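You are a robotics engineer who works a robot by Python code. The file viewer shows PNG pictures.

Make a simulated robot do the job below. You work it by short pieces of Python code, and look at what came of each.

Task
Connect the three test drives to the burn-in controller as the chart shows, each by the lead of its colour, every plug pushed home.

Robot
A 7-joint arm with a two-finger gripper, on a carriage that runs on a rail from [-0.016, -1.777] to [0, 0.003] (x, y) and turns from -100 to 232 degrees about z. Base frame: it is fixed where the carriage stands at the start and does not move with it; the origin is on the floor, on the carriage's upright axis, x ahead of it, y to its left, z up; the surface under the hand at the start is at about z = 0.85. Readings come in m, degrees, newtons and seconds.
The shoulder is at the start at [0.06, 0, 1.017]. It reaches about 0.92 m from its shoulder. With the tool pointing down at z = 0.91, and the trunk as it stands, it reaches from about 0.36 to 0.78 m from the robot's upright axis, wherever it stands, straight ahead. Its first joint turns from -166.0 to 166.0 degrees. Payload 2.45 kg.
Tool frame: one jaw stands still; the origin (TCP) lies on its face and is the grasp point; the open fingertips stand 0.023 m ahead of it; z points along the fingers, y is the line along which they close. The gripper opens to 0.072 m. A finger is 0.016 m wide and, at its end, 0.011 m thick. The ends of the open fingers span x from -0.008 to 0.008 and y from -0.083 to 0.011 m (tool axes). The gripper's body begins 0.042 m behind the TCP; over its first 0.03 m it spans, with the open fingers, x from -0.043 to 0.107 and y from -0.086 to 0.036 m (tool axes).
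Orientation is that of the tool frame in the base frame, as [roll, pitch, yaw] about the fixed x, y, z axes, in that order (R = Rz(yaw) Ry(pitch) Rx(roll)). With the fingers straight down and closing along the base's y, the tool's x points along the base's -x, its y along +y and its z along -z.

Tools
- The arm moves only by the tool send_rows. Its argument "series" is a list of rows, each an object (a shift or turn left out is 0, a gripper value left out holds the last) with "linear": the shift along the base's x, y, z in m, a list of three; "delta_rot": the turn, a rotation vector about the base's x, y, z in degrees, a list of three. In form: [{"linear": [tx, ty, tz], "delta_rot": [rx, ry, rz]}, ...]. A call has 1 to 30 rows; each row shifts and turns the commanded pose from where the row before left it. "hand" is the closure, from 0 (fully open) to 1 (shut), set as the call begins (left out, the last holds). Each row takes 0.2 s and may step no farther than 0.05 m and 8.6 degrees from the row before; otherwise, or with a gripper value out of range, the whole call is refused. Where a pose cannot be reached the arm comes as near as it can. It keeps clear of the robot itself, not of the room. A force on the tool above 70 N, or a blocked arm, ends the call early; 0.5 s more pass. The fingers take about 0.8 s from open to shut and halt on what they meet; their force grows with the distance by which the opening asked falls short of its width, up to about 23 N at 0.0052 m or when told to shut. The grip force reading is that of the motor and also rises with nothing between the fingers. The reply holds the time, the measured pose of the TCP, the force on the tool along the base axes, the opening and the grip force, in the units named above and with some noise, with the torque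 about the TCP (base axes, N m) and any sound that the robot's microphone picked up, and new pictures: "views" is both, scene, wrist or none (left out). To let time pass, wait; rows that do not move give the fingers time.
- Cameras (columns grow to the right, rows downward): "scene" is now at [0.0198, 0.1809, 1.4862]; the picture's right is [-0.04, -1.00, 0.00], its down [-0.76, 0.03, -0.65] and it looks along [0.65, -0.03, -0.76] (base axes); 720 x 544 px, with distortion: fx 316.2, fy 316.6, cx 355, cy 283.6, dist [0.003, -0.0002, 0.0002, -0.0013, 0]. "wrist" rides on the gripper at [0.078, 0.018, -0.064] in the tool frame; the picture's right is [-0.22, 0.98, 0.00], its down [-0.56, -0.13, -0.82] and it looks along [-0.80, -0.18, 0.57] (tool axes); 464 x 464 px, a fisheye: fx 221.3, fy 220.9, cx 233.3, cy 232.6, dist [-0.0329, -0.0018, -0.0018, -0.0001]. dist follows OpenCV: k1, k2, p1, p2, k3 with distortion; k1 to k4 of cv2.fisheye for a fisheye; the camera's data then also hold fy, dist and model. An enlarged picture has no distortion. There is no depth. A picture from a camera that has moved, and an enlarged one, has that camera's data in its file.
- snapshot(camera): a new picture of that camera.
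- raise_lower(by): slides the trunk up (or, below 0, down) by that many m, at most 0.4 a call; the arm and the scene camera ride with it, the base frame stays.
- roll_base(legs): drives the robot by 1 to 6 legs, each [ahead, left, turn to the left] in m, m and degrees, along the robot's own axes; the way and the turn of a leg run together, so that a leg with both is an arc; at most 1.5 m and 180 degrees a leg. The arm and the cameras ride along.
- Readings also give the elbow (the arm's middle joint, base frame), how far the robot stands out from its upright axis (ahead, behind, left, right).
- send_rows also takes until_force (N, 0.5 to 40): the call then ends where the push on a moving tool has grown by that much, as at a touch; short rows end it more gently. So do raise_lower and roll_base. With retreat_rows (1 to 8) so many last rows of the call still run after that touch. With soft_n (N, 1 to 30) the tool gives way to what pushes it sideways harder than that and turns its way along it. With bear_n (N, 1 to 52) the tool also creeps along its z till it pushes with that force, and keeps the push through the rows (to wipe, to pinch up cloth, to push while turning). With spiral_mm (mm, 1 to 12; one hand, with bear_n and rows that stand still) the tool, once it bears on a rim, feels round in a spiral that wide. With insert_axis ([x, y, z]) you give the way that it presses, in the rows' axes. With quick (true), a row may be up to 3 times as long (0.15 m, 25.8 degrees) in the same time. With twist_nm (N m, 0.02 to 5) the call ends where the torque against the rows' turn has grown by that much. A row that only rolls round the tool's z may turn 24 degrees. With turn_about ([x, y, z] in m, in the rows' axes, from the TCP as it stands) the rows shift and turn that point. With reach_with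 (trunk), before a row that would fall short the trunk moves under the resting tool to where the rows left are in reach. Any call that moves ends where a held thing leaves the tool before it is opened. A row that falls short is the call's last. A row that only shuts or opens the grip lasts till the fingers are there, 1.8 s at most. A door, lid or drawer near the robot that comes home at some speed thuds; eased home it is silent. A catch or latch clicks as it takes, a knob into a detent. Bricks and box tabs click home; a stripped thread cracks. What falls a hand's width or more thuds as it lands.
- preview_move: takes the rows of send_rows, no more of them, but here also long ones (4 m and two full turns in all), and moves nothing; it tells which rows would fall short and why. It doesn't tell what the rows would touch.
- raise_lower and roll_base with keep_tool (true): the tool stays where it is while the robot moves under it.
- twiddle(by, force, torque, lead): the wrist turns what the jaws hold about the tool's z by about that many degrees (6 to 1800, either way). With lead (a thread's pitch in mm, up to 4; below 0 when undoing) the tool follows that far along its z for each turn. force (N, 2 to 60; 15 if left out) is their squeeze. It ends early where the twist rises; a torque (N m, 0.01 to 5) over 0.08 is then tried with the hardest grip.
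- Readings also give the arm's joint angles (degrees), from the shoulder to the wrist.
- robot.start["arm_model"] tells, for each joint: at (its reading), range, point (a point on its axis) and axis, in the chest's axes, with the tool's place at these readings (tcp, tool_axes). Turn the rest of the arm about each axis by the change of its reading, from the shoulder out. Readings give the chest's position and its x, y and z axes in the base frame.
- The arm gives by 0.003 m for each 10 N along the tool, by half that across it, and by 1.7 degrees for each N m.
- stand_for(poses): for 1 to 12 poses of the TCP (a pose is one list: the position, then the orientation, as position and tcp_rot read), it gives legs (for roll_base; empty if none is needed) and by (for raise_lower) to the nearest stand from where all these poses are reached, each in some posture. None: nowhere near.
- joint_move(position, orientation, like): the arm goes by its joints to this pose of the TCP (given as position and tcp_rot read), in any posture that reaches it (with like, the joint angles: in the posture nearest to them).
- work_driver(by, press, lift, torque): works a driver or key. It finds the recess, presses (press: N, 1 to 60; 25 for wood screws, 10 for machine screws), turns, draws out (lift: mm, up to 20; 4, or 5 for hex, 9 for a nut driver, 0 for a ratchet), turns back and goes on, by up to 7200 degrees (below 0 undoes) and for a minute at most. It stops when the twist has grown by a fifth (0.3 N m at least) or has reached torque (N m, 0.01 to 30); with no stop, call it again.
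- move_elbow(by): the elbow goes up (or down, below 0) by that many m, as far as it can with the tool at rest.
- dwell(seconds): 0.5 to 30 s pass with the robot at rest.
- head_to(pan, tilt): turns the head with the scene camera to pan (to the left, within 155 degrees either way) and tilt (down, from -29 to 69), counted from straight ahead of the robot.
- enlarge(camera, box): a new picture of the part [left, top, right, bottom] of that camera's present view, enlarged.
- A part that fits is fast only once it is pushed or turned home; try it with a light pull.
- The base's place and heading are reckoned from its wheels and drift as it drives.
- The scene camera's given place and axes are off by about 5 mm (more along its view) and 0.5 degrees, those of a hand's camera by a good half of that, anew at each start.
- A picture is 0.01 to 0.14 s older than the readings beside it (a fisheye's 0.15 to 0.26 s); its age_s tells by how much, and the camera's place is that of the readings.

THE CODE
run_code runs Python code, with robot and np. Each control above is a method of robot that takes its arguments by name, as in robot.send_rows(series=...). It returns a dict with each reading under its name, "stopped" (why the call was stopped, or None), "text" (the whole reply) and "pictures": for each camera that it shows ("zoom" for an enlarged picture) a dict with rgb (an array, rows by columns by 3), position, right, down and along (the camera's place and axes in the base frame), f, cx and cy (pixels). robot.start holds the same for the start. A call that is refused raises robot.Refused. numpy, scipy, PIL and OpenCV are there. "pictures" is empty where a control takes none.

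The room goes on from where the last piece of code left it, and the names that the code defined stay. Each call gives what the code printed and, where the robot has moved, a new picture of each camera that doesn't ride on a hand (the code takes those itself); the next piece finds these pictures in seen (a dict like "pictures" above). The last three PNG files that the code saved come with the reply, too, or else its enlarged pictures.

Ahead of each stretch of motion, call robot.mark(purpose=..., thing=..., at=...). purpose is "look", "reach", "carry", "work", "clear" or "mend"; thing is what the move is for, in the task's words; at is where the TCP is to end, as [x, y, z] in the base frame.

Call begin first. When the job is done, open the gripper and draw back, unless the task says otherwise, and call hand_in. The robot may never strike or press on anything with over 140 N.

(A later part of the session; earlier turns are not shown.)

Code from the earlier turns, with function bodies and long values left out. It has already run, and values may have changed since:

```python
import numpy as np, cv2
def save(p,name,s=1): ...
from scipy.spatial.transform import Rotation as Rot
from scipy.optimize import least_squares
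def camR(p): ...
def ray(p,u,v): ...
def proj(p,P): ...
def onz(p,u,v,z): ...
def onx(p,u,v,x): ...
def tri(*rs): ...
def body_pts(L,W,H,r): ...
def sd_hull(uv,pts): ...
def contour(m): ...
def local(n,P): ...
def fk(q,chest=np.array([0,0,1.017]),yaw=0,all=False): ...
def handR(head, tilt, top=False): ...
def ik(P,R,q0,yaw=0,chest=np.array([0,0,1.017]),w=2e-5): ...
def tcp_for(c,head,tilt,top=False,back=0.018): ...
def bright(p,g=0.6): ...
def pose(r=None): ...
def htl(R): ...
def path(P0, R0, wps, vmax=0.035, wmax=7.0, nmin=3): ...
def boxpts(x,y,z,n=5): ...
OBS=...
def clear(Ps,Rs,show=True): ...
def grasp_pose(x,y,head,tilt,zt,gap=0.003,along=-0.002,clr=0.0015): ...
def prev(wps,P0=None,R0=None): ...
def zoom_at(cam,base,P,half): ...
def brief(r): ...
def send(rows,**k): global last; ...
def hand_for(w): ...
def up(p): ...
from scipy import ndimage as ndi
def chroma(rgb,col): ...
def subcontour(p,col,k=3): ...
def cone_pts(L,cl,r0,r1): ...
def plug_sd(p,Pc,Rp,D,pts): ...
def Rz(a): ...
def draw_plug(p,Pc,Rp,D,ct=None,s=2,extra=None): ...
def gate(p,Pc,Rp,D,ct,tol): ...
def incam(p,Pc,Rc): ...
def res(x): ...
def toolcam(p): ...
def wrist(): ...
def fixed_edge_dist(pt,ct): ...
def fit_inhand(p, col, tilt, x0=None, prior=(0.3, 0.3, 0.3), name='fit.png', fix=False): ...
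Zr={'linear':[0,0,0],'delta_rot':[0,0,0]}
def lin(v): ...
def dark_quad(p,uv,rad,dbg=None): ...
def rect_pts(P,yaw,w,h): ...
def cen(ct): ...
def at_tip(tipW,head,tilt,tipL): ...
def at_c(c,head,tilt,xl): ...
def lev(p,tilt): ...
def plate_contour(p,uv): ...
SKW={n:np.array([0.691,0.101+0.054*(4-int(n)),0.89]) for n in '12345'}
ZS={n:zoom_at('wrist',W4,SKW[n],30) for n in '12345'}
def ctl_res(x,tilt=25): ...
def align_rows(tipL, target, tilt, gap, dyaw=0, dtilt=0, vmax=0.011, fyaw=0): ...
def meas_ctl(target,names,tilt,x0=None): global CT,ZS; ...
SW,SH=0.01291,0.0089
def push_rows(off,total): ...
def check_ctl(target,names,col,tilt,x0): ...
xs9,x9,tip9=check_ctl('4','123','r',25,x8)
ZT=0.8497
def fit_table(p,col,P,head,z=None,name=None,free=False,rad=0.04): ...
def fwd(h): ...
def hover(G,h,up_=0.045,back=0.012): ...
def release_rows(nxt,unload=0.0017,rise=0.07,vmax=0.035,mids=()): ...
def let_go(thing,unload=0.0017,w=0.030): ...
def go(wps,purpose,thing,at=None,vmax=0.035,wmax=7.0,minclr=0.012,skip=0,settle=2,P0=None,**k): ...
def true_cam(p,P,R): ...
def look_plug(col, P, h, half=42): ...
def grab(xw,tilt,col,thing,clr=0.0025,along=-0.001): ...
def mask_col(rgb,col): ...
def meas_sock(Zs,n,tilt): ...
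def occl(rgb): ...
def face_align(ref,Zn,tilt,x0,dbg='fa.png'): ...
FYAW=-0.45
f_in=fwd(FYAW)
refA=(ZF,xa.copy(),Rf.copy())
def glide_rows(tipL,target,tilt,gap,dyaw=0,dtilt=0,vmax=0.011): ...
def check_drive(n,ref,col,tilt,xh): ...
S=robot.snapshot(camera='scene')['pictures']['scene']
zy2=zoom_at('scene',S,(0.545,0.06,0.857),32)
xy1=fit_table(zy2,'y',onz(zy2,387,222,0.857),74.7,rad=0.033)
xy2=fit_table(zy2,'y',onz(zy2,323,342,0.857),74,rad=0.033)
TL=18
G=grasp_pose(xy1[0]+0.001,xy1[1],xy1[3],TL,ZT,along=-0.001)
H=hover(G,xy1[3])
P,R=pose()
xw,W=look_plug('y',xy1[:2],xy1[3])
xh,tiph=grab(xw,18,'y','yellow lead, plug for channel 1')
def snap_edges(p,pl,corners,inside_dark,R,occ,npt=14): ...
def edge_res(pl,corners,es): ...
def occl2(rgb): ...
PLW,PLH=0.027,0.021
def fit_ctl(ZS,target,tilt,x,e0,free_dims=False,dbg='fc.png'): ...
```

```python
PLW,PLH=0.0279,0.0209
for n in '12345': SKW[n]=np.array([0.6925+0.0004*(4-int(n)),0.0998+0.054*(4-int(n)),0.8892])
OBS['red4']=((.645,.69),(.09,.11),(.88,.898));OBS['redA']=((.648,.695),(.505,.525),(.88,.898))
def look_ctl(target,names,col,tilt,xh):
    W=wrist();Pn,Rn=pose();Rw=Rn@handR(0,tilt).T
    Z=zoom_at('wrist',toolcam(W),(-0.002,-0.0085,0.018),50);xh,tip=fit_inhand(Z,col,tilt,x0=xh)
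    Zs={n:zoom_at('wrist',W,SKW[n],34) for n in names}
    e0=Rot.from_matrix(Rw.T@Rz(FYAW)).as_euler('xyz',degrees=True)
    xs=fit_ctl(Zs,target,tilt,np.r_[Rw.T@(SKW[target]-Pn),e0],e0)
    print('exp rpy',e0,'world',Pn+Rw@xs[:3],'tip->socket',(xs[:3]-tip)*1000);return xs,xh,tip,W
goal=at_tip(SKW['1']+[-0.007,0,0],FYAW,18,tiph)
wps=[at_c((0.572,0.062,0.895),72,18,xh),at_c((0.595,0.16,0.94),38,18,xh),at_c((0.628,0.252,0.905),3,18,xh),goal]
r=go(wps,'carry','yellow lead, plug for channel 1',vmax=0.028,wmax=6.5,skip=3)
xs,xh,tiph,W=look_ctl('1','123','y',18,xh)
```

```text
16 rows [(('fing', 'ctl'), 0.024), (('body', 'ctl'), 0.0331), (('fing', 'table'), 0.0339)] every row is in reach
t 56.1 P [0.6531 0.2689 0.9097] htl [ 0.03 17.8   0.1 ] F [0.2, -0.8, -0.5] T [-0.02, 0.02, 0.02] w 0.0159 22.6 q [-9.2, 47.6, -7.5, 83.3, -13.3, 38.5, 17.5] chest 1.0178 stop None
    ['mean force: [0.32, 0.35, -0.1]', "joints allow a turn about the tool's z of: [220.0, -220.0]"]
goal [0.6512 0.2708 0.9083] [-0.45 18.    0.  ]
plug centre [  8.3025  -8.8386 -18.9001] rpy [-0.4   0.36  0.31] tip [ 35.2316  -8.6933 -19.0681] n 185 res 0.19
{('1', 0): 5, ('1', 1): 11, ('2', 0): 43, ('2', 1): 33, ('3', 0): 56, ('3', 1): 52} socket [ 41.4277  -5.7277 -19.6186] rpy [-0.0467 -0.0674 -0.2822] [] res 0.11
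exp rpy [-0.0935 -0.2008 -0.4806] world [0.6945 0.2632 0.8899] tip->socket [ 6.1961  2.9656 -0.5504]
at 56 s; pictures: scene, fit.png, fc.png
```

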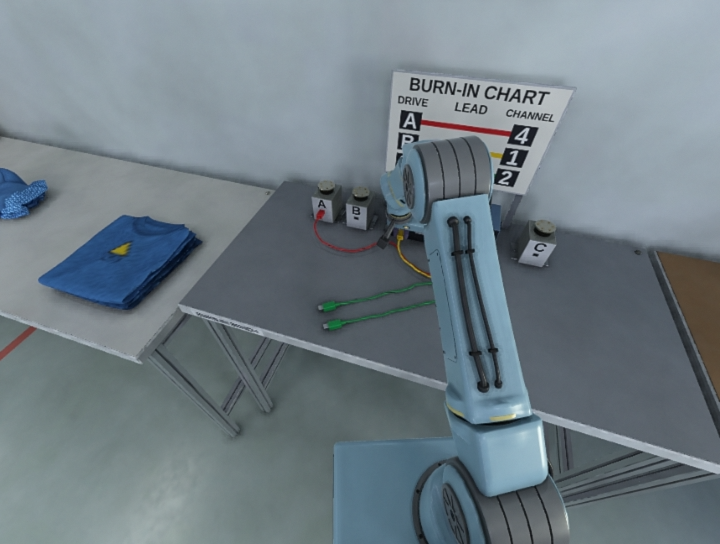

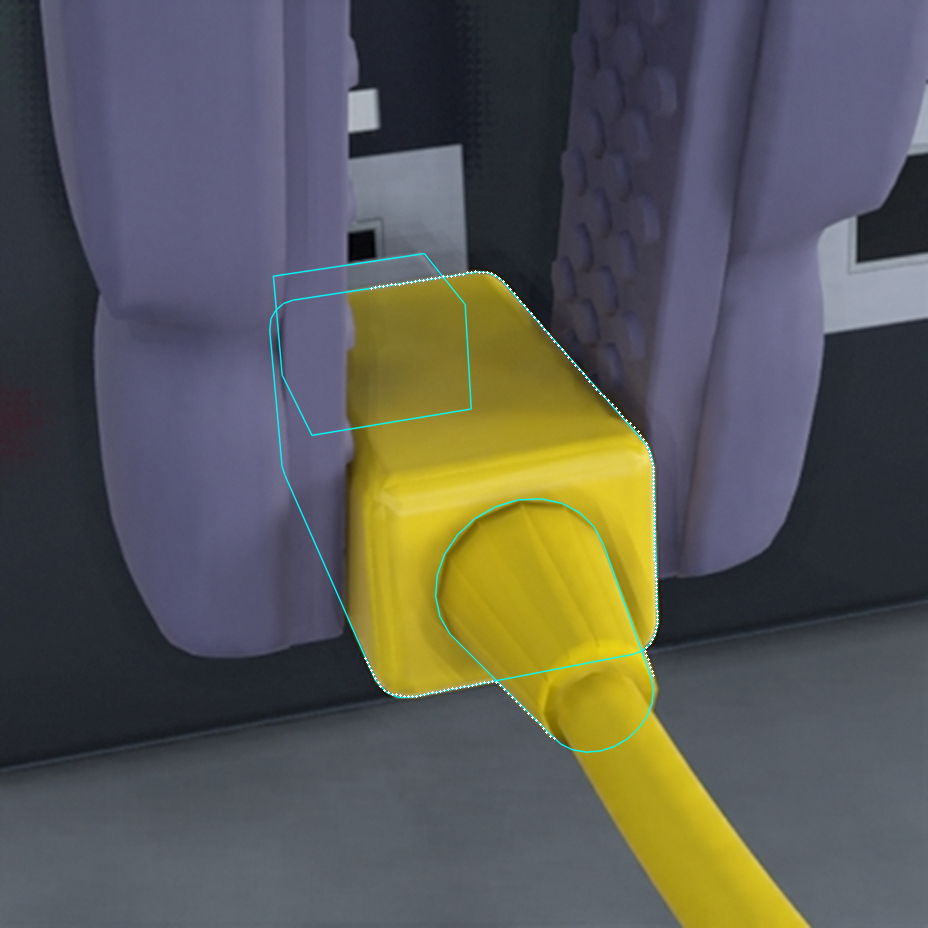

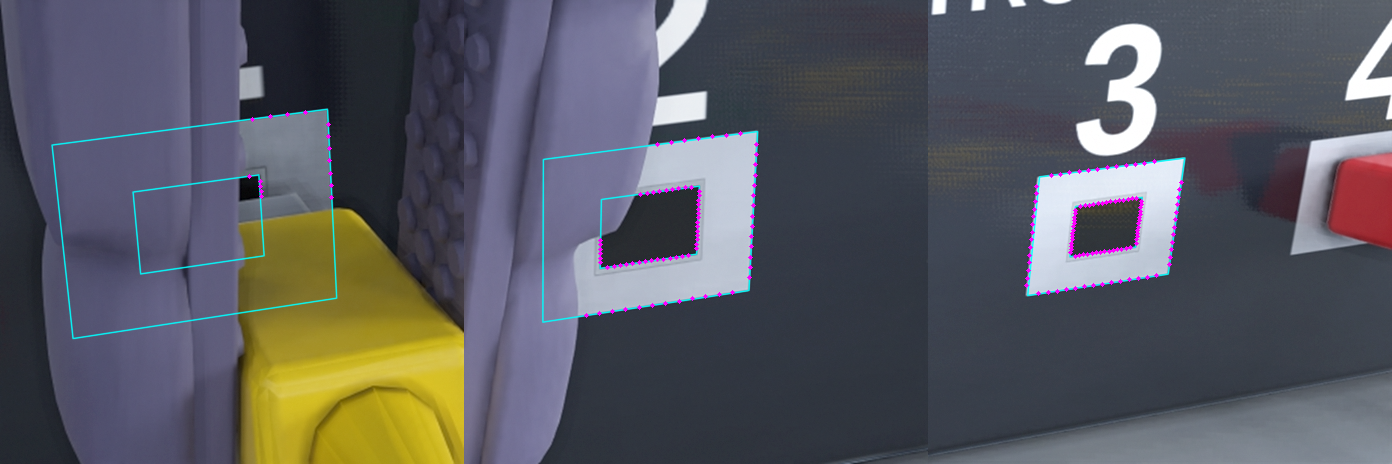

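```python
def insert(off,tip,tilt,thing,dyaw=0,dtilt=0,over=0.007):
    P,R=pose();Rw=R@handR(0,tilt).T
    dR=Rot.from_euler('zy',[dyaw,-dtilt],degrees=True).as_matrix()
    lat=Rw@(np.array([0,off[1]+0.0003,off[2]])+tip-dR@tip);rv=np.degrees(Rot.from_matrix(Rw@dR@Rw.T).as_rotvec())
    a=max(0.0005,off[0]-0.003)
    rows=[{'linear':[float(v) for v in lat*k+f_in*a*m],'delta_rot':[float(v) for v in rv*k]} for k,m in((.65,.4),(.35,.6))]
    done=a;total=off[0]+0.012+over
    while done<total-1e-6:
        st=min(0.002 if done<total-0.007 else 0.0012,total-done);rows.append(lin(f_in*st));done+=st
    t=robot.preview_move(series=rows)['text'];assert 'every row' in t,t
    robot.mark(purpose='work',thing=thing,at=[float(v) for v in P+lat+f_in*(off[0]+0.012)])
    return send(rows+[Zr,Zr],until_force=20)
r=insert(xs[:3]-tiph,tiph,18,'yellow plug into channel 1',dyaw=-0.4,dtilt=0.3)
SKW['1']=np.array([0.694,0.263,0.8895])
xs,xh,tiph,W=look_ctl('1','123','y',18,xh)
```

```text
t 58.4 P [0.6593 0.2746 0.9085] htl [-1.07 17.6   0.1 ] F [-0.5, -1.5, 2.0] T [-0.01, -0.05, -0.01] w 0.0159 23.2 q [-9.5, 48.8, -7.9, 80.9, -13.4, 40.4, 17.8] chest 1.0179 stop stopped in row 9: the force on the tool changed by as much as was asked; the commanded pose now lies on the row's line, as far along as the tool got
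    ["joints allow a turn about the tool's z of: [220.0, -220.0]", "stopped in row 9: the force on the tool changed by as much as was asked; the commanded pose now lies on the row's line, as far along as the tool got"]
plug centre [  8.2113  -8.7876 -18.8791] rpy [-0.28  0.41  0.25] tip [ 35.1403  -8.6682 -19.0727] n 185 res 0.18
{('1', 0): 11, ('1', 1): 15, ('2', 0): 56, ('2', 1): 46, ('3', 0): 56, ('3', 1): 49} socket [ 34.583   -8.9105 -18.1309] rpy [ 0.0558 -0.7411  1.0581] [] res 0.17
exp rpy [-0.0996 -0.3989  0.6198] world [0.6936 0.2651 0.8901] tip->socket [-0.5573 -0.2422  0.9418]
at 58 s; pictures: scene, fit.png, fc.png
```

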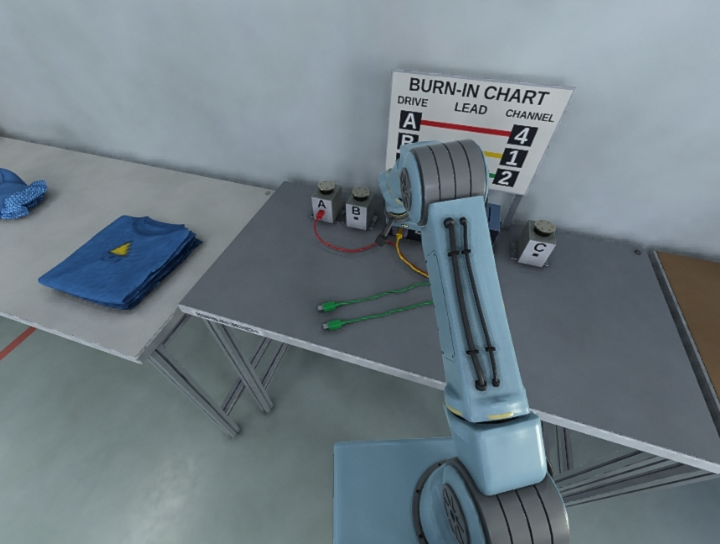

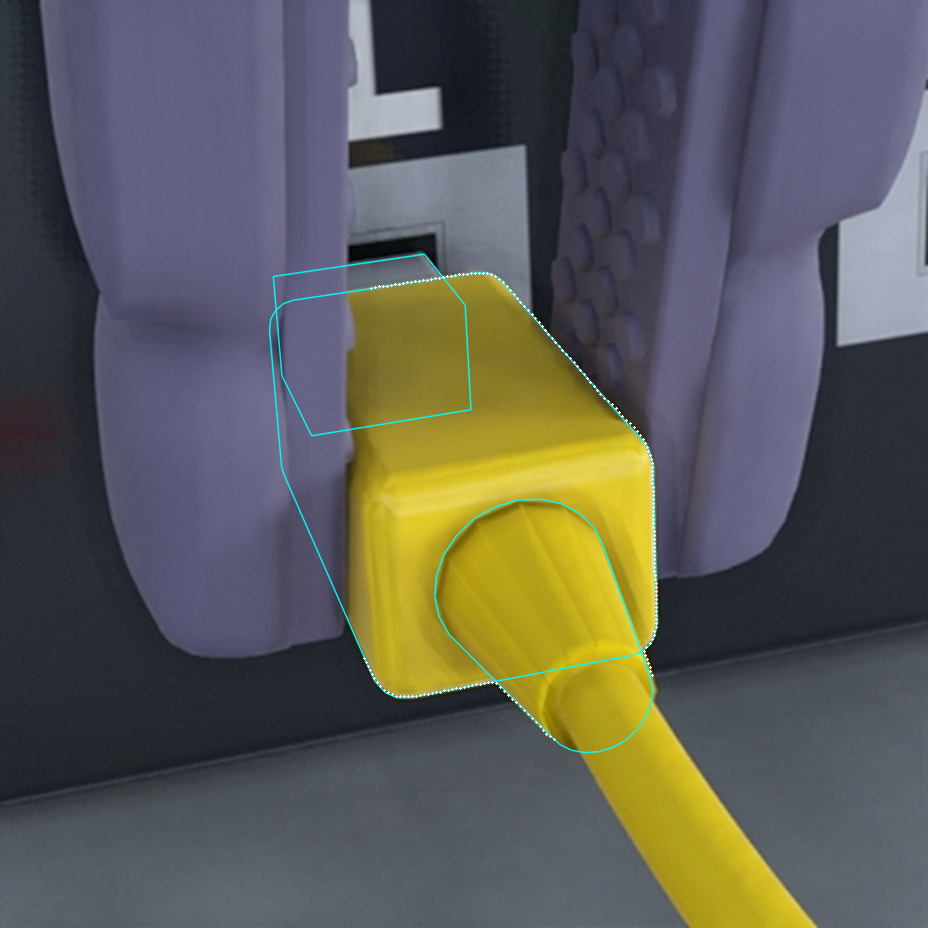

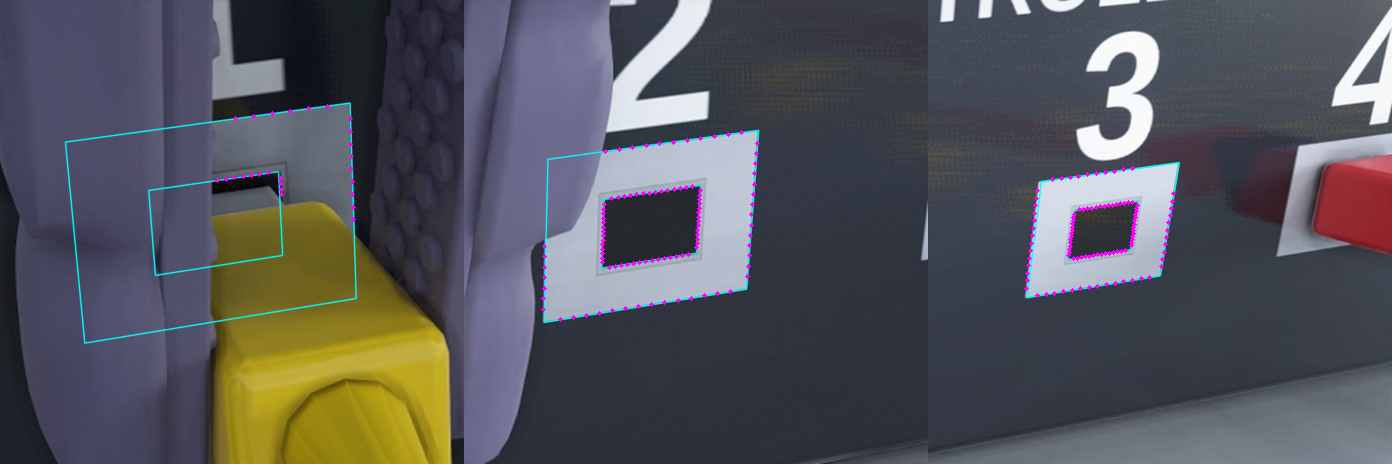

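```python
def nudge(dl,tip,tilt,dyaw=0,dtilt=0):
    P,R=pose();Rw=R@handR(0,tilt).T
    dR=Rot.from_euler('zy',[dyaw,-dtilt],degrees=True).as_matrix()
    v=Rw@(np.array(dl)+tip-dR@tip);rv=np.degrees(Rot.from_matrix(Rw@dR@Rw.T).as_rotvec())
    return [{'linear':[float(a) for a in v],'delta_rot':[float(a) for a in rv]}]
robot.mark(purpose='mend',thing='yellow plug into channel 1',at=[float(a) for a in pose()[0]+[-0.0015,0,0.001]])
r=send(nudge([-0.0018,-0.0003,0.0013],tiph,18,dyaw=0.4,dtilt=0.5)+[Zr,Zr,Zr])
xs,xh,tiph,W=look_ctl('1','123','y',18,xh)
```

```text
t 59.3 P [0.657  0.2728 0.9074] htl [-0.36 18.8  -0.19] F [-0.1, -0.1, -1.2] T [-0.05, 0.02, 0.02] w 0.0159 22.4 q [-10.1, 48.1, -8.4, 82.4, -13.5, 38.2, 18.7] chest 1.0178 stop None
    ['mean force: [0.1, 0.06, 0.3]', "joints allow a turn about the tool's z of: [220.0, -220.0]"]
plug centre [  8.2558  -8.8085 -18.8862] rpy [-0.32  0.11  0.2 ] tip [ 35.1856  -8.7134 -18.9384] n 186 res 0.21
{('1', 0): 0, ('1', 1): 13, ('2', 0): 56, ('2', 1): 46, ('3', 0): 56, ('3', 1): 49} socket [ 35.8868  -8.5053 -20.3442] rpy [0.2302 0.6616 0.5445] [] res 0.14
exp rpy [ 0.1881  0.8004 -0.0856] world [0.6931 0.264  0.8876] tip->socket [ 0.7012  0.2082 -1.4058]
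at 59 s; pictures: scene, fit.png, fc.png
```

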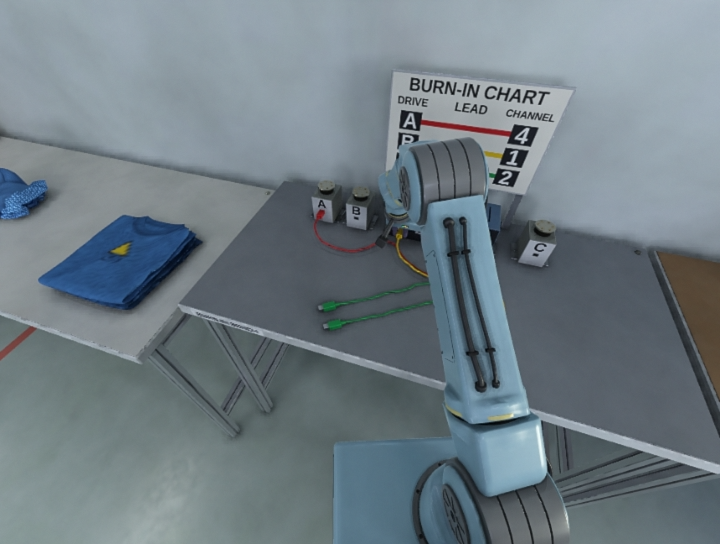

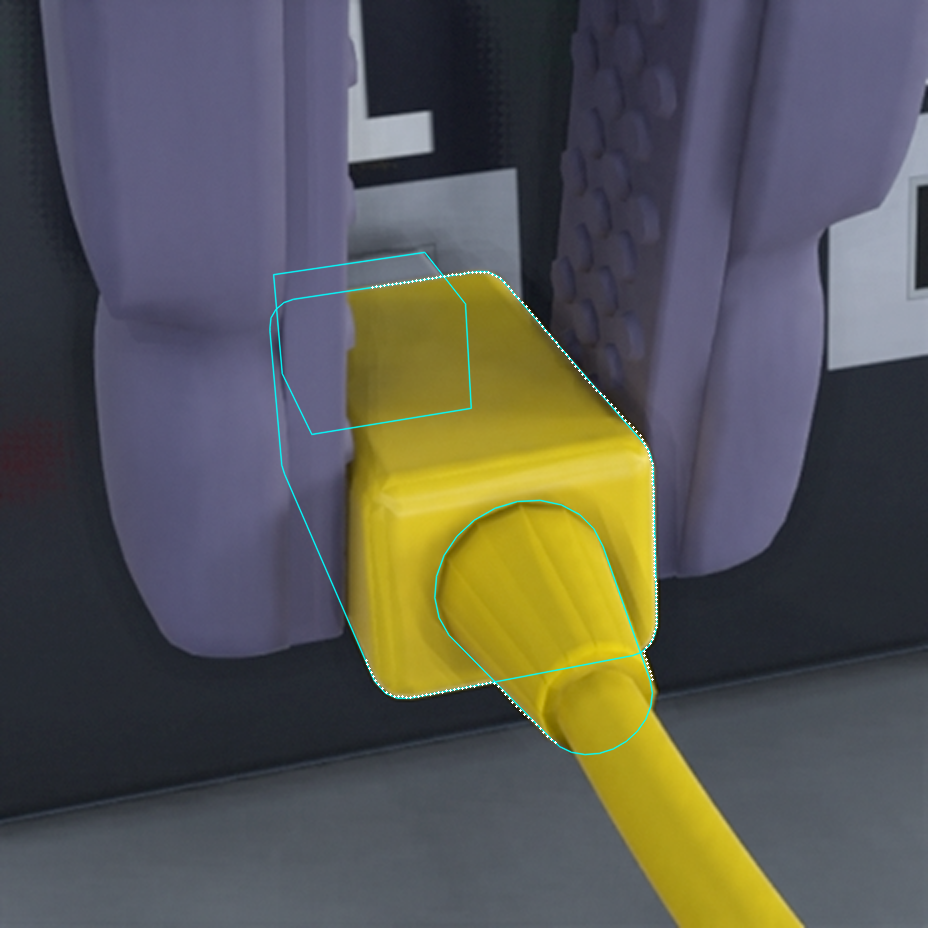

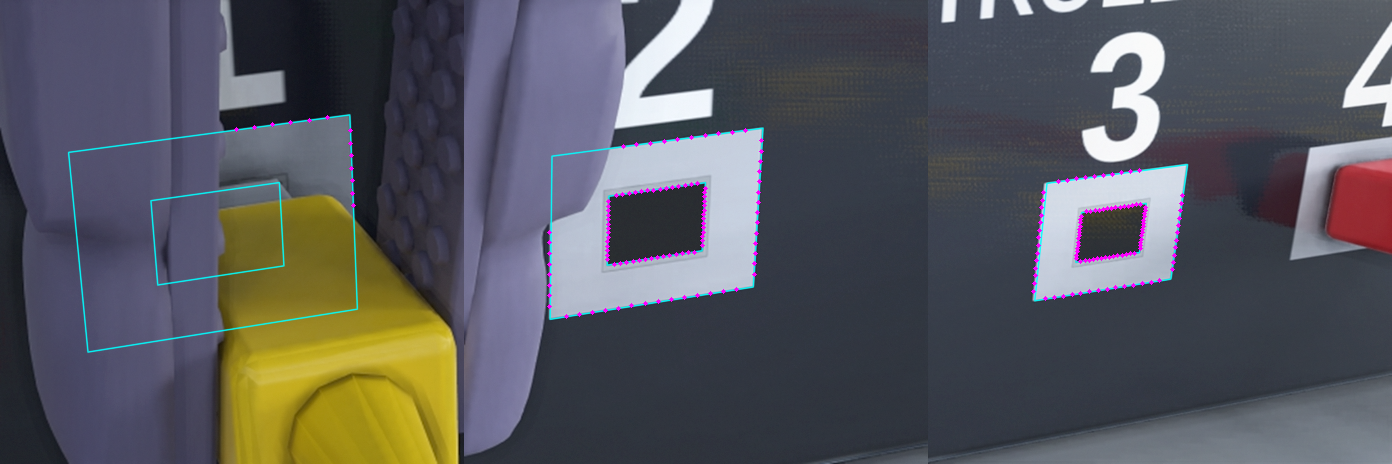

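```python
r=send(nudge([-0.0002,0.0004,-0.0012],tiph,18)+[Zr,Zr,Zr])
xs,xh,tiph,W=look_ctl('1','123','y',18,xh)
```

```text
t 60.2 P [0.6566 0.2741 0.9087] htl [-0.36 18.8  -0.19] F [-0.1, -0.4, 0.3] T [0.03, 0.0, 0.01] w 0.0159 22.8 q [-10.2, 48.1, -8.5, 82.6, -13.4, 38.0, 18.8] chest 1.0178 stop None
    ['mean force: [0.17, -0.38, -0.04]', "joints allow a turn about the tool's z of: [220.0, -220.0]"]
plug centre [  8.2297  -8.7949 -18.8708] rpy [-0.37  0.14  0.21] tip [ 35.1594  -8.6946 -18.9371] n 187 res 0.2
{('1', 0): 10, ('1', 1): 16, ('2', 0): 56, ('2', 1): 46, ('3', 0): 56, ('3', 1): 50} socket [ 36.8529  -9.4314 -19.6156] rpy [0.2346 0.6689 0.4659] [] res 0.16
exp rpy [ 0.1881  0.8004 -0.0856] world [0.6937 0.2644 0.8896] tip->socket [ 1.6935 -0.7367 -0.6785]
at 60 s; pictures: scene, fit.png, fc.png
```

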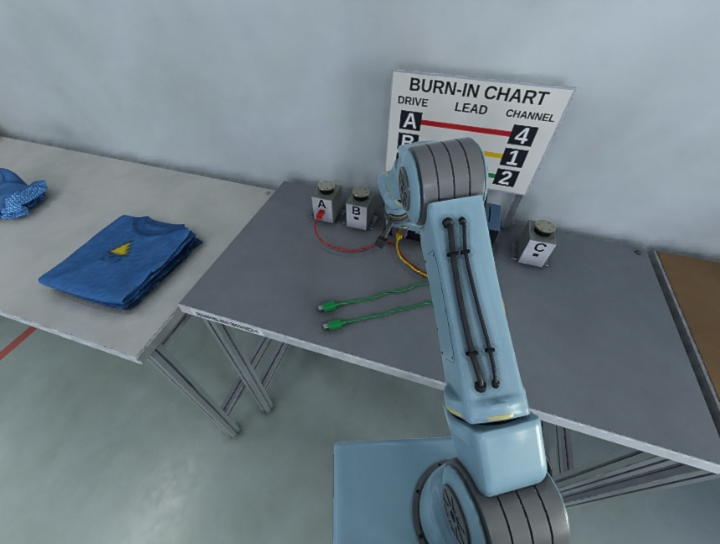

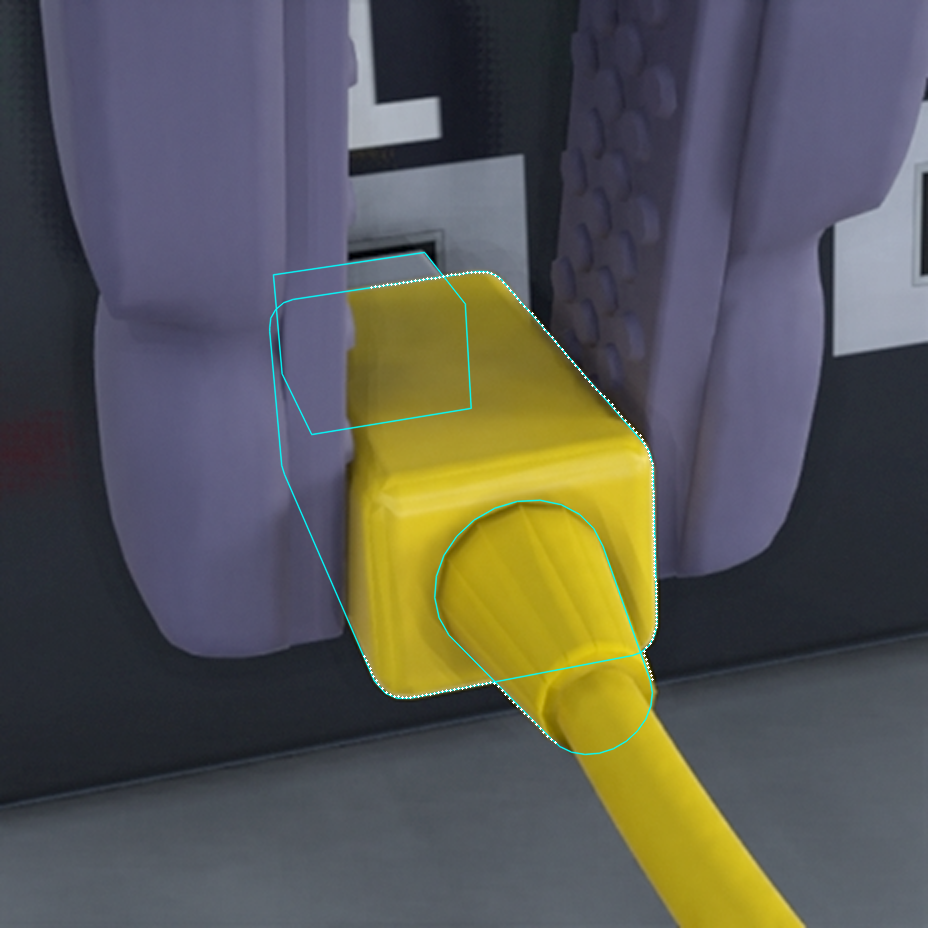

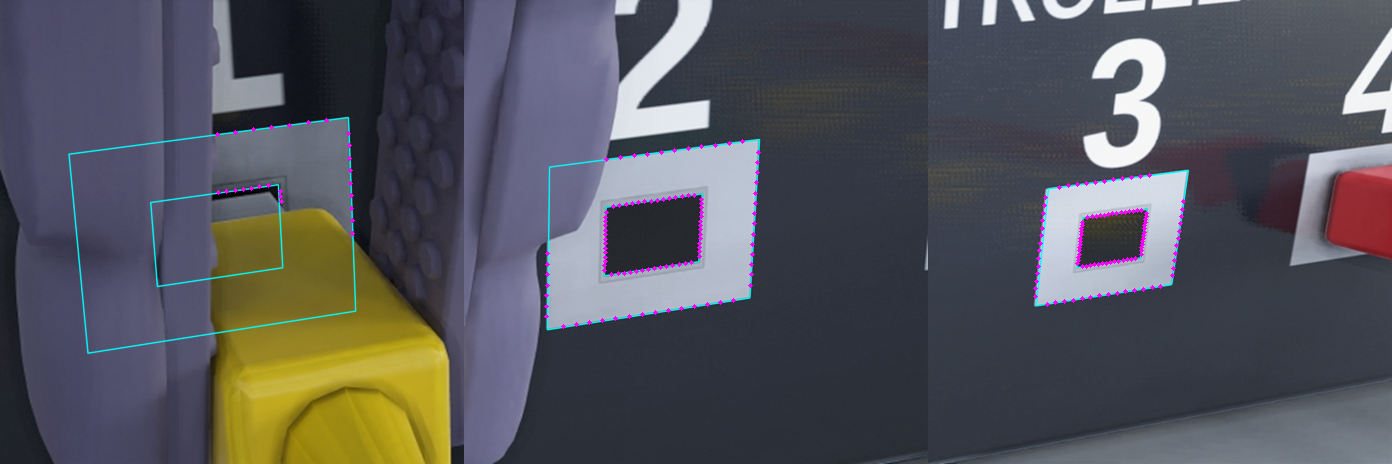

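```python
robot.mark(purpose='work',thing='yellow plug into channel 1',at=[float(a) for a in pose()[0]+f_in*0.0137])
r=send(nudge([0.0006,-0.0003,-0.0005],tiph,18))
r=send([Zr]*3,bear_n=16,spiral_mm=2,insert_axis=[float(a) for a in f_in])
xs,xh,tiph,W=look_ctl('1','123','y',18,xh)
```

```text
t 60.9 P [0.6564 0.274  0.9078] htl [-0.36 18.8  -0.19] F [0.1, -0.1, -0.5] T [0.0, 0.01, 0.01] w 0.0159 22.5 q [-10.2, 48.3, -8.4, 82.4, -13.4, 38.1, 18.8] chest 1.0178 stop None
    ["joints allow a turn about the tool's z of: [220.0, -220.0]"]
t 65.0 P [0.6709 0.2732 0.9086] htl [-1.67 15.4  -0.96] F [-4.7, -1.0, 1.3] T [-0.01, -0.03, 0.03] w 0.0159 22.7 q [-8.8, 51.0, -7.9, 75.5, -14.6, 47.0, 15.4] chest 1.0178 stop stopped in row 3: it sank and bears again, or is held from two sides; the commanded pose is now the measured one
    ['mean force: [-6.71, -1.24, 0.15]', "joints allow a turn about the tool's z of: [220.0, -210.0]", 'the tool went since the first touch: [0.0101, 0.0006, 0.0015]', 'heard: snap', 'stopped in row 3: it sank and bears again, or is held from two sides; the commanded pose is now the measured one']
plug centre [  7.1591  -7.274  -16.5874] rpy [-3.84 -8.46  6.56] tip [ 33.6218  -4.2315 -12.6259] n 168 res 0.64
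{('1', 0): 0, ('1', 1): 8, ('2', 0): 56, ('2', 1): 56, ('3', 0): 56, ('3', 1): 50} socket [ 22.8534  -8.3714 -18.89  ] rpy [ 1.0226 -2.9064  1.7799] [] res 0.26
exp rpy [ 0.9087 -2.6176  1.2167] world [0.6926 0.2639 0.8888] tip->socket [-10.7684  -4.1399  -6.2641]
at 65 s; pictures: scene, fit.png, fc.png
```

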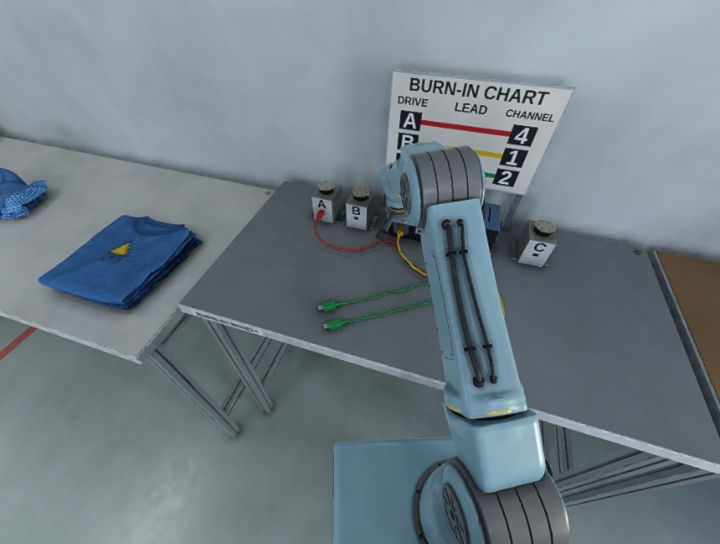

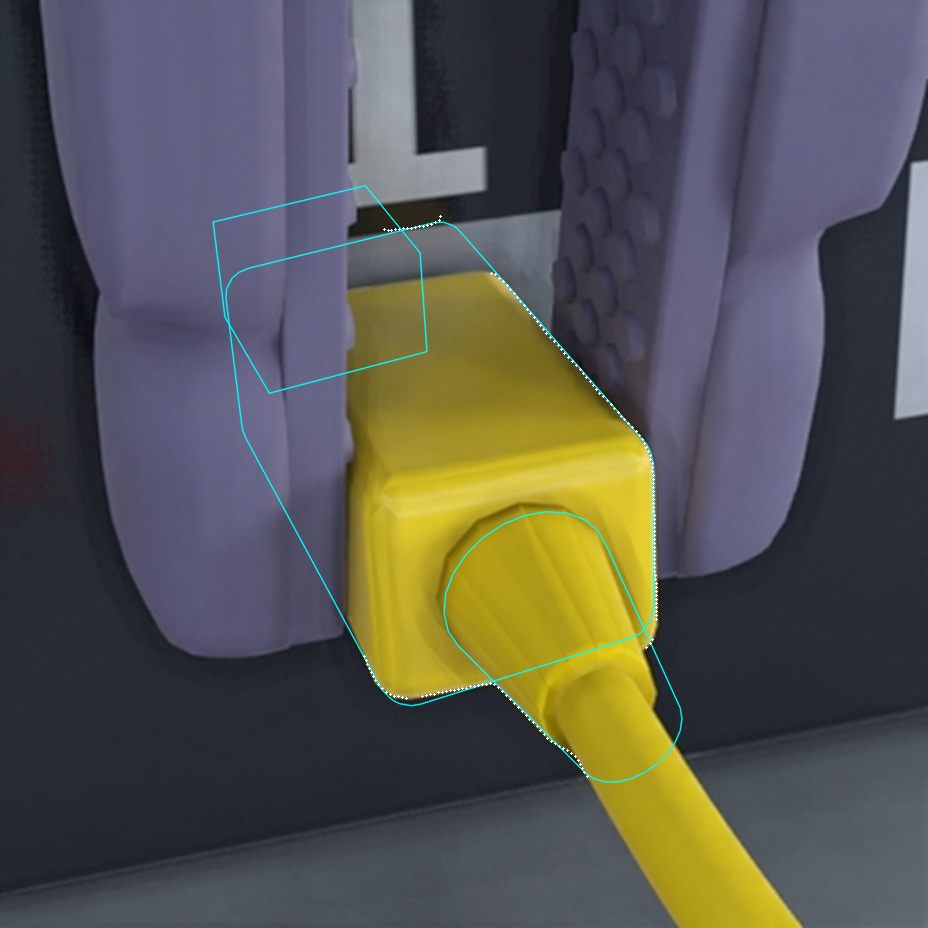

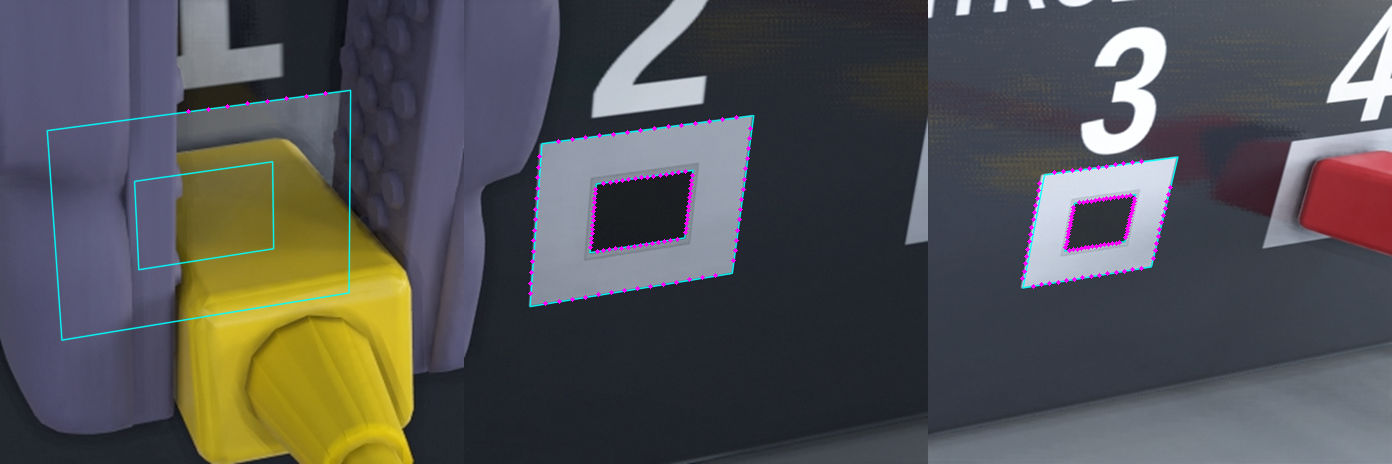

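```python
def mask_col(rgb,col):
    a=rgb.astype(float);r,g,b=a[...,0],a[...,1],a[...,2]
    if col=='r': return (r-np.maximum(g,b))>0.15*r+8
    if col=='g': return (g-np.maximum(r,b*0.97))>0.08*g+7
    if col=='y': return (np.minimum(r,g)-b)>0.12*r+24
xh=np.array([0.00823,-0.00879,-0.01887,-0.37,0.14,0.21]);tiph=np.array([0.03516,-0.0087,-0.01894])
P,R=pose();Rw=R@handR(0,18).T
dR=Rot.from_euler('xyz',[1.0,-2.7,1.3],degrees=True).as_matrix();piv=tiph-[0.006,0,0]
v=Rw@(piv-dR@piv);rv=np.degrees(Rot.from_matrix(Rw@dR@Rw.T).as_rotvec());print(v,rv,htl(Rw@dR@Rw.T@R))
rows=[{'linear':[float(a) for a in v/3+f_in*0.0014],'delta_rot':[float(a) for a in rv/3]}]*3
r=send(rows+[Zr,Zr,Zr])
xs,xh,tiph,W=look_ctl('1','123','y',18,xh)
```

```text
[-0.0011 -0.001  -0.0012] [ 1.0114 -2.6972  1.3203] (np.float64(-0.36534082814695096), np.float64(18.081063562600924), np.float64(0.0950708985854978))
t 66.2 P [0.6717 0.2726 0.9077] htl [-0.7 17.7 -0. ] F [-12.5, -0.6, 1.4] T [-0.03, 0.15, -0.11] w 0.0159 23.2 q [-8.7, 50.2, -7.7, 77.9, -13.7, 42.1, 16.4] chest 1.0172 stop None
    ['mean force: [-12.82, -1.15, 1.88]', "joints allow a turn about the tool's z of: [220.0, -210.0]"]
plug centre [  8.8243  -8.9563 -19.2128] rpy [-0.09 -0.4   0.49] tip [ 35.7527  -8.7261 -19.0249] n 187 res 0.19
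{('1', 0): 0, ('1', 1): 8, ('2', 0): 56, ('2', 1): 56, ('3', 0): 56, ('3', 1): 48} socket [ 22.9467  -8.5092 -18.7605] rpy [ 0.0808 -0.5071  0.7659] [] res 0.25
exp rpy [-0.0013 -0.3     0.25  ] world [0.6944 0.2638 0.8888] tip->socket [-12.806    0.217    0.2644]
at 66 s; pictures: scene, fit.png, fc.png
```

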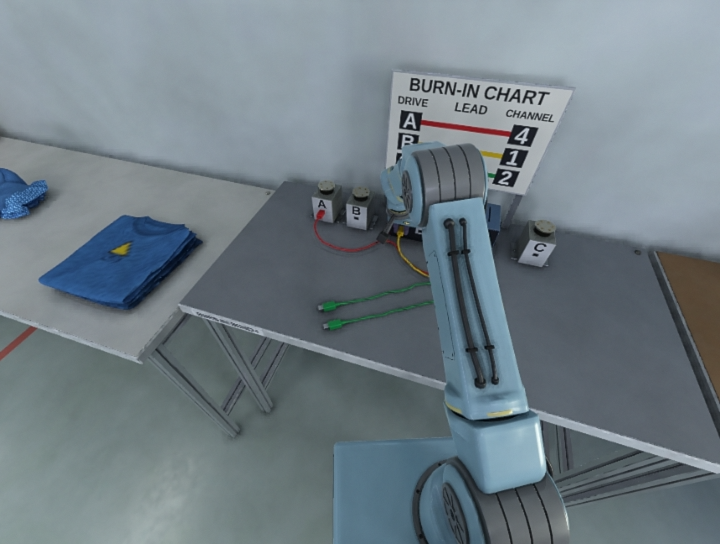

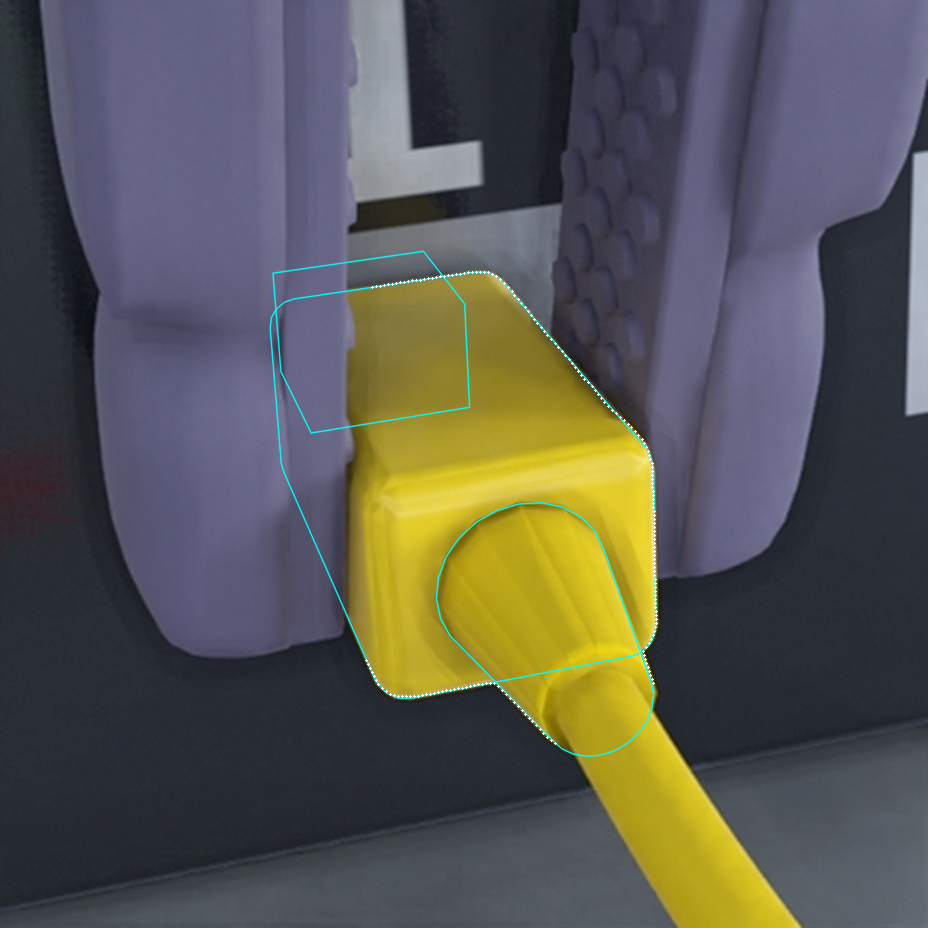

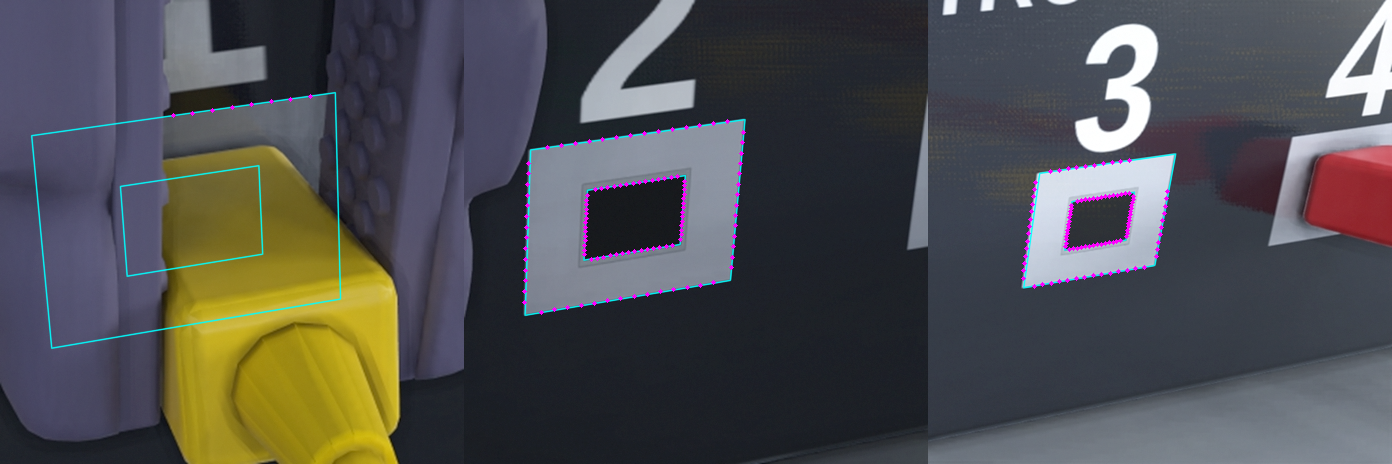

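```python
r=send([lin(-f_in*0.003),lin(-f_in*0.0025),lin(-f_in*0.0012),Zr,Zr,Zr])
xs,xh,tiph,W=look_ctl('1','123','y',18,xh)
save(up(W),'w.png',2)
```

```text
t 67.5 P [0.6713 0.2724 0.9073] htl [-0.3 18.5  0. ] F [4.5, 1.1, 0.8] T [0.0, -0.11, 0.03] w 0.0159 23.3 q [-8.9, 49.7, -7.8, 79.1, -13.5, 40.3, 16.9] chest 1.0174 stop None
    ['mean force: [4.7, 1.43, 1.56]', "joints allow a turn about the tool's z of: [220.0, -220.0]"]
plug centre [  8.7714  -8.9158 -19.1783] rpy [-0.18 -0.3   0.42] tip [ 35.7003  -8.72   -19.0353] n 188 res 0.21
{('1', 0): 0, ('1', 1): 8, ('2', 0): 56, ('2', 1): 56, ('3', 0): 56, ('3', 1): 49} socket [ 22.7876  -8.3982 -18.5935] rpy [-0.0109  0.114   0.4589] [] res 0.22
exp rpy [-0.0013  0.5    -0.15  ] world [0.6942 0.2639 0.8889] tip->socket [-12.9127   0.3218   0.4418]
at 68 s; pictures: scene, fit.png, fc.png, w.png
```

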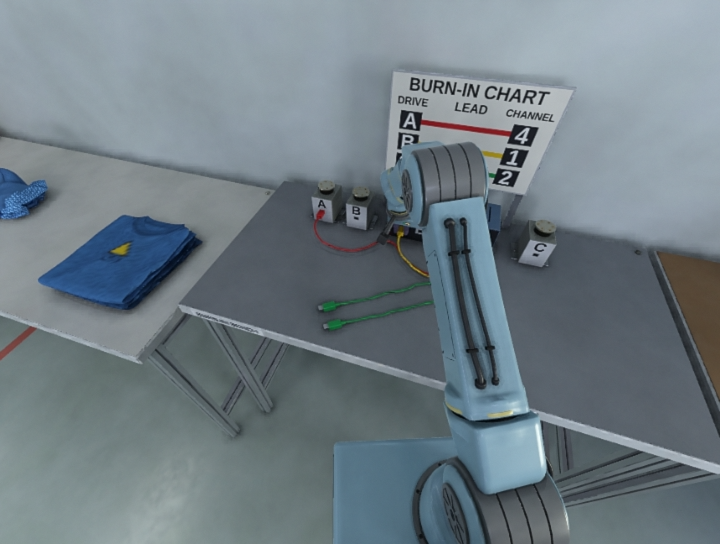

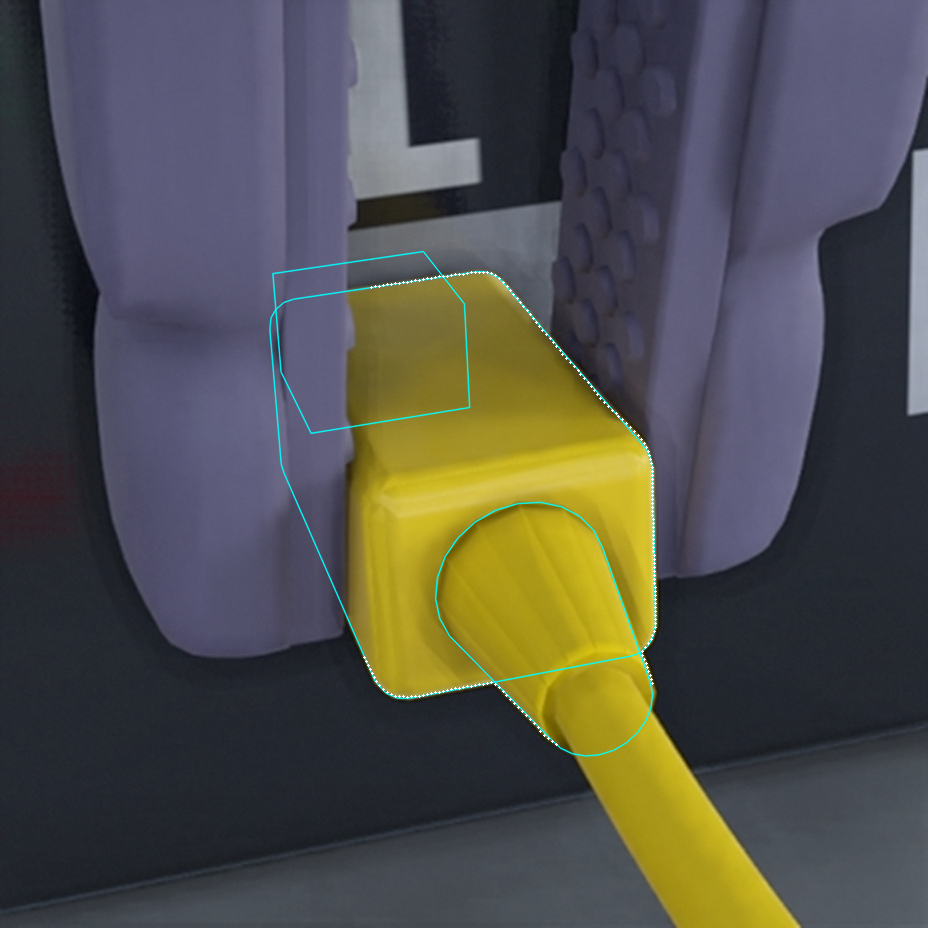

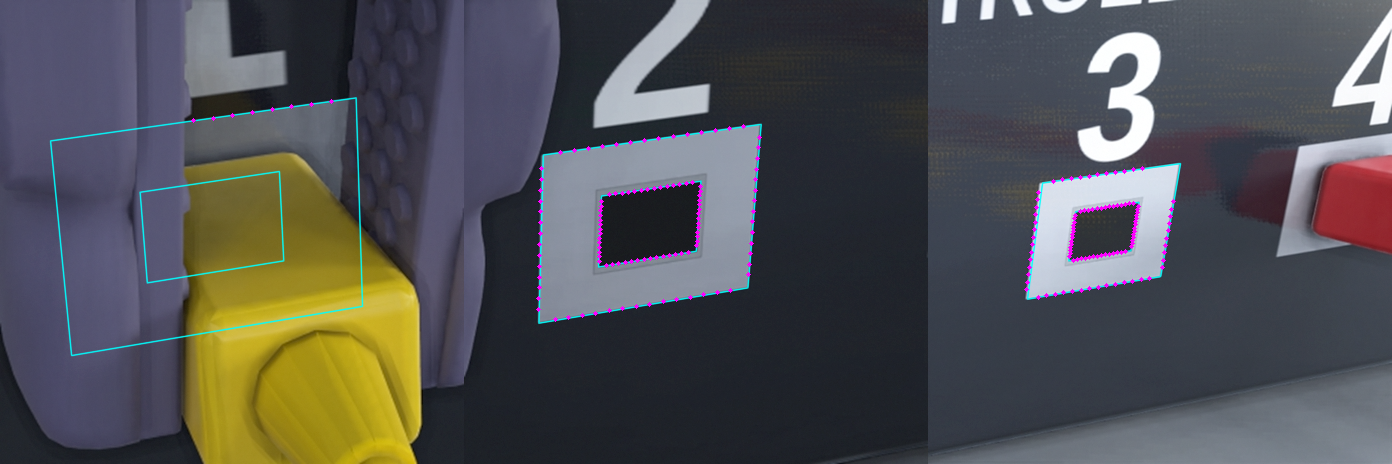

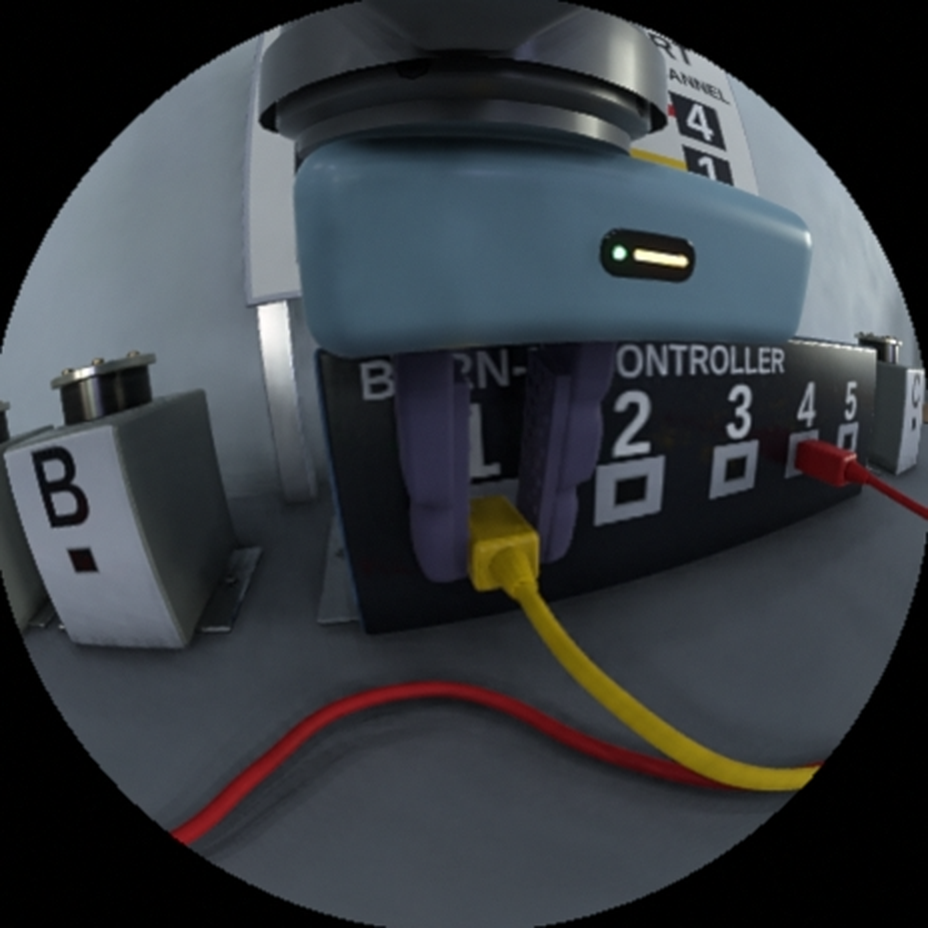

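```python
OBS['y1']=((.648,.693),(.254,.274),(.88,.898))
G=grasp_pose(xy2[0]+0.002,xy2[1]+0.003,xy2[3],18,ZT,along=-0.001);H=hover(G,xy2[3],up_=0.06,back=0.015)
let_go('yellow plug in channel 1')
P,R=pose()
r=go([(P+[-0.035,-0.035,0.02],handR(10,18)),H],'reach','yellow lead, plug for drive B',at=G[0],vmax=0.04)
W=wrist();save(up(W),'w.png',2)
S=robot.snapshot(camera='scene')['pictures']['scene'];zs=zoom_at('scene',S,(0.52,0.07,0.857),70);save(zs,'zs.png',1.3)
```

```text
t 69.2 P [0.6469 0.2744 0.9431] htl [-0.53 18.   -0.1 ] F [0.9, -0.3, -0.1] T [-0.01, 0.0, -0.01] w 0.0302 0.1 q [-10.6, 44.5, -8.4, 82.8, -14.3, 42.7, 17.0] chest 1.0174 stop None
    ["joints allow a turn about the tool's z of: [220.0, -220.0]"]
13 rows [(('fing', 'y1'), 0.0208), (('fing', 'ctl'), 0.0283), (('body', 'ctl'), 0.0572)] every row is in reach
t 72.2 P [0.5012 0.0529 0.935 ] htl [73.96 17.9   0.19] F [-0.1, -0.2, 0.2] T [-0.02, 0.0, 0.04] w 0.0302 0.1 q [53.9, 33.6, 40.9, 119.6, -16.9, 33.2, -74.4] chest 1.0174 stop None
    ['mean force: [0.19, -0.17, -0.1]', "joints allow a turn about the tool's z of: [360.0, -130.0]"]
goal [0.4999 0.0517 0.9355] [73.91 18.    0.  ]
at 72 s; pictures: scene, w.png, zs.png
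```

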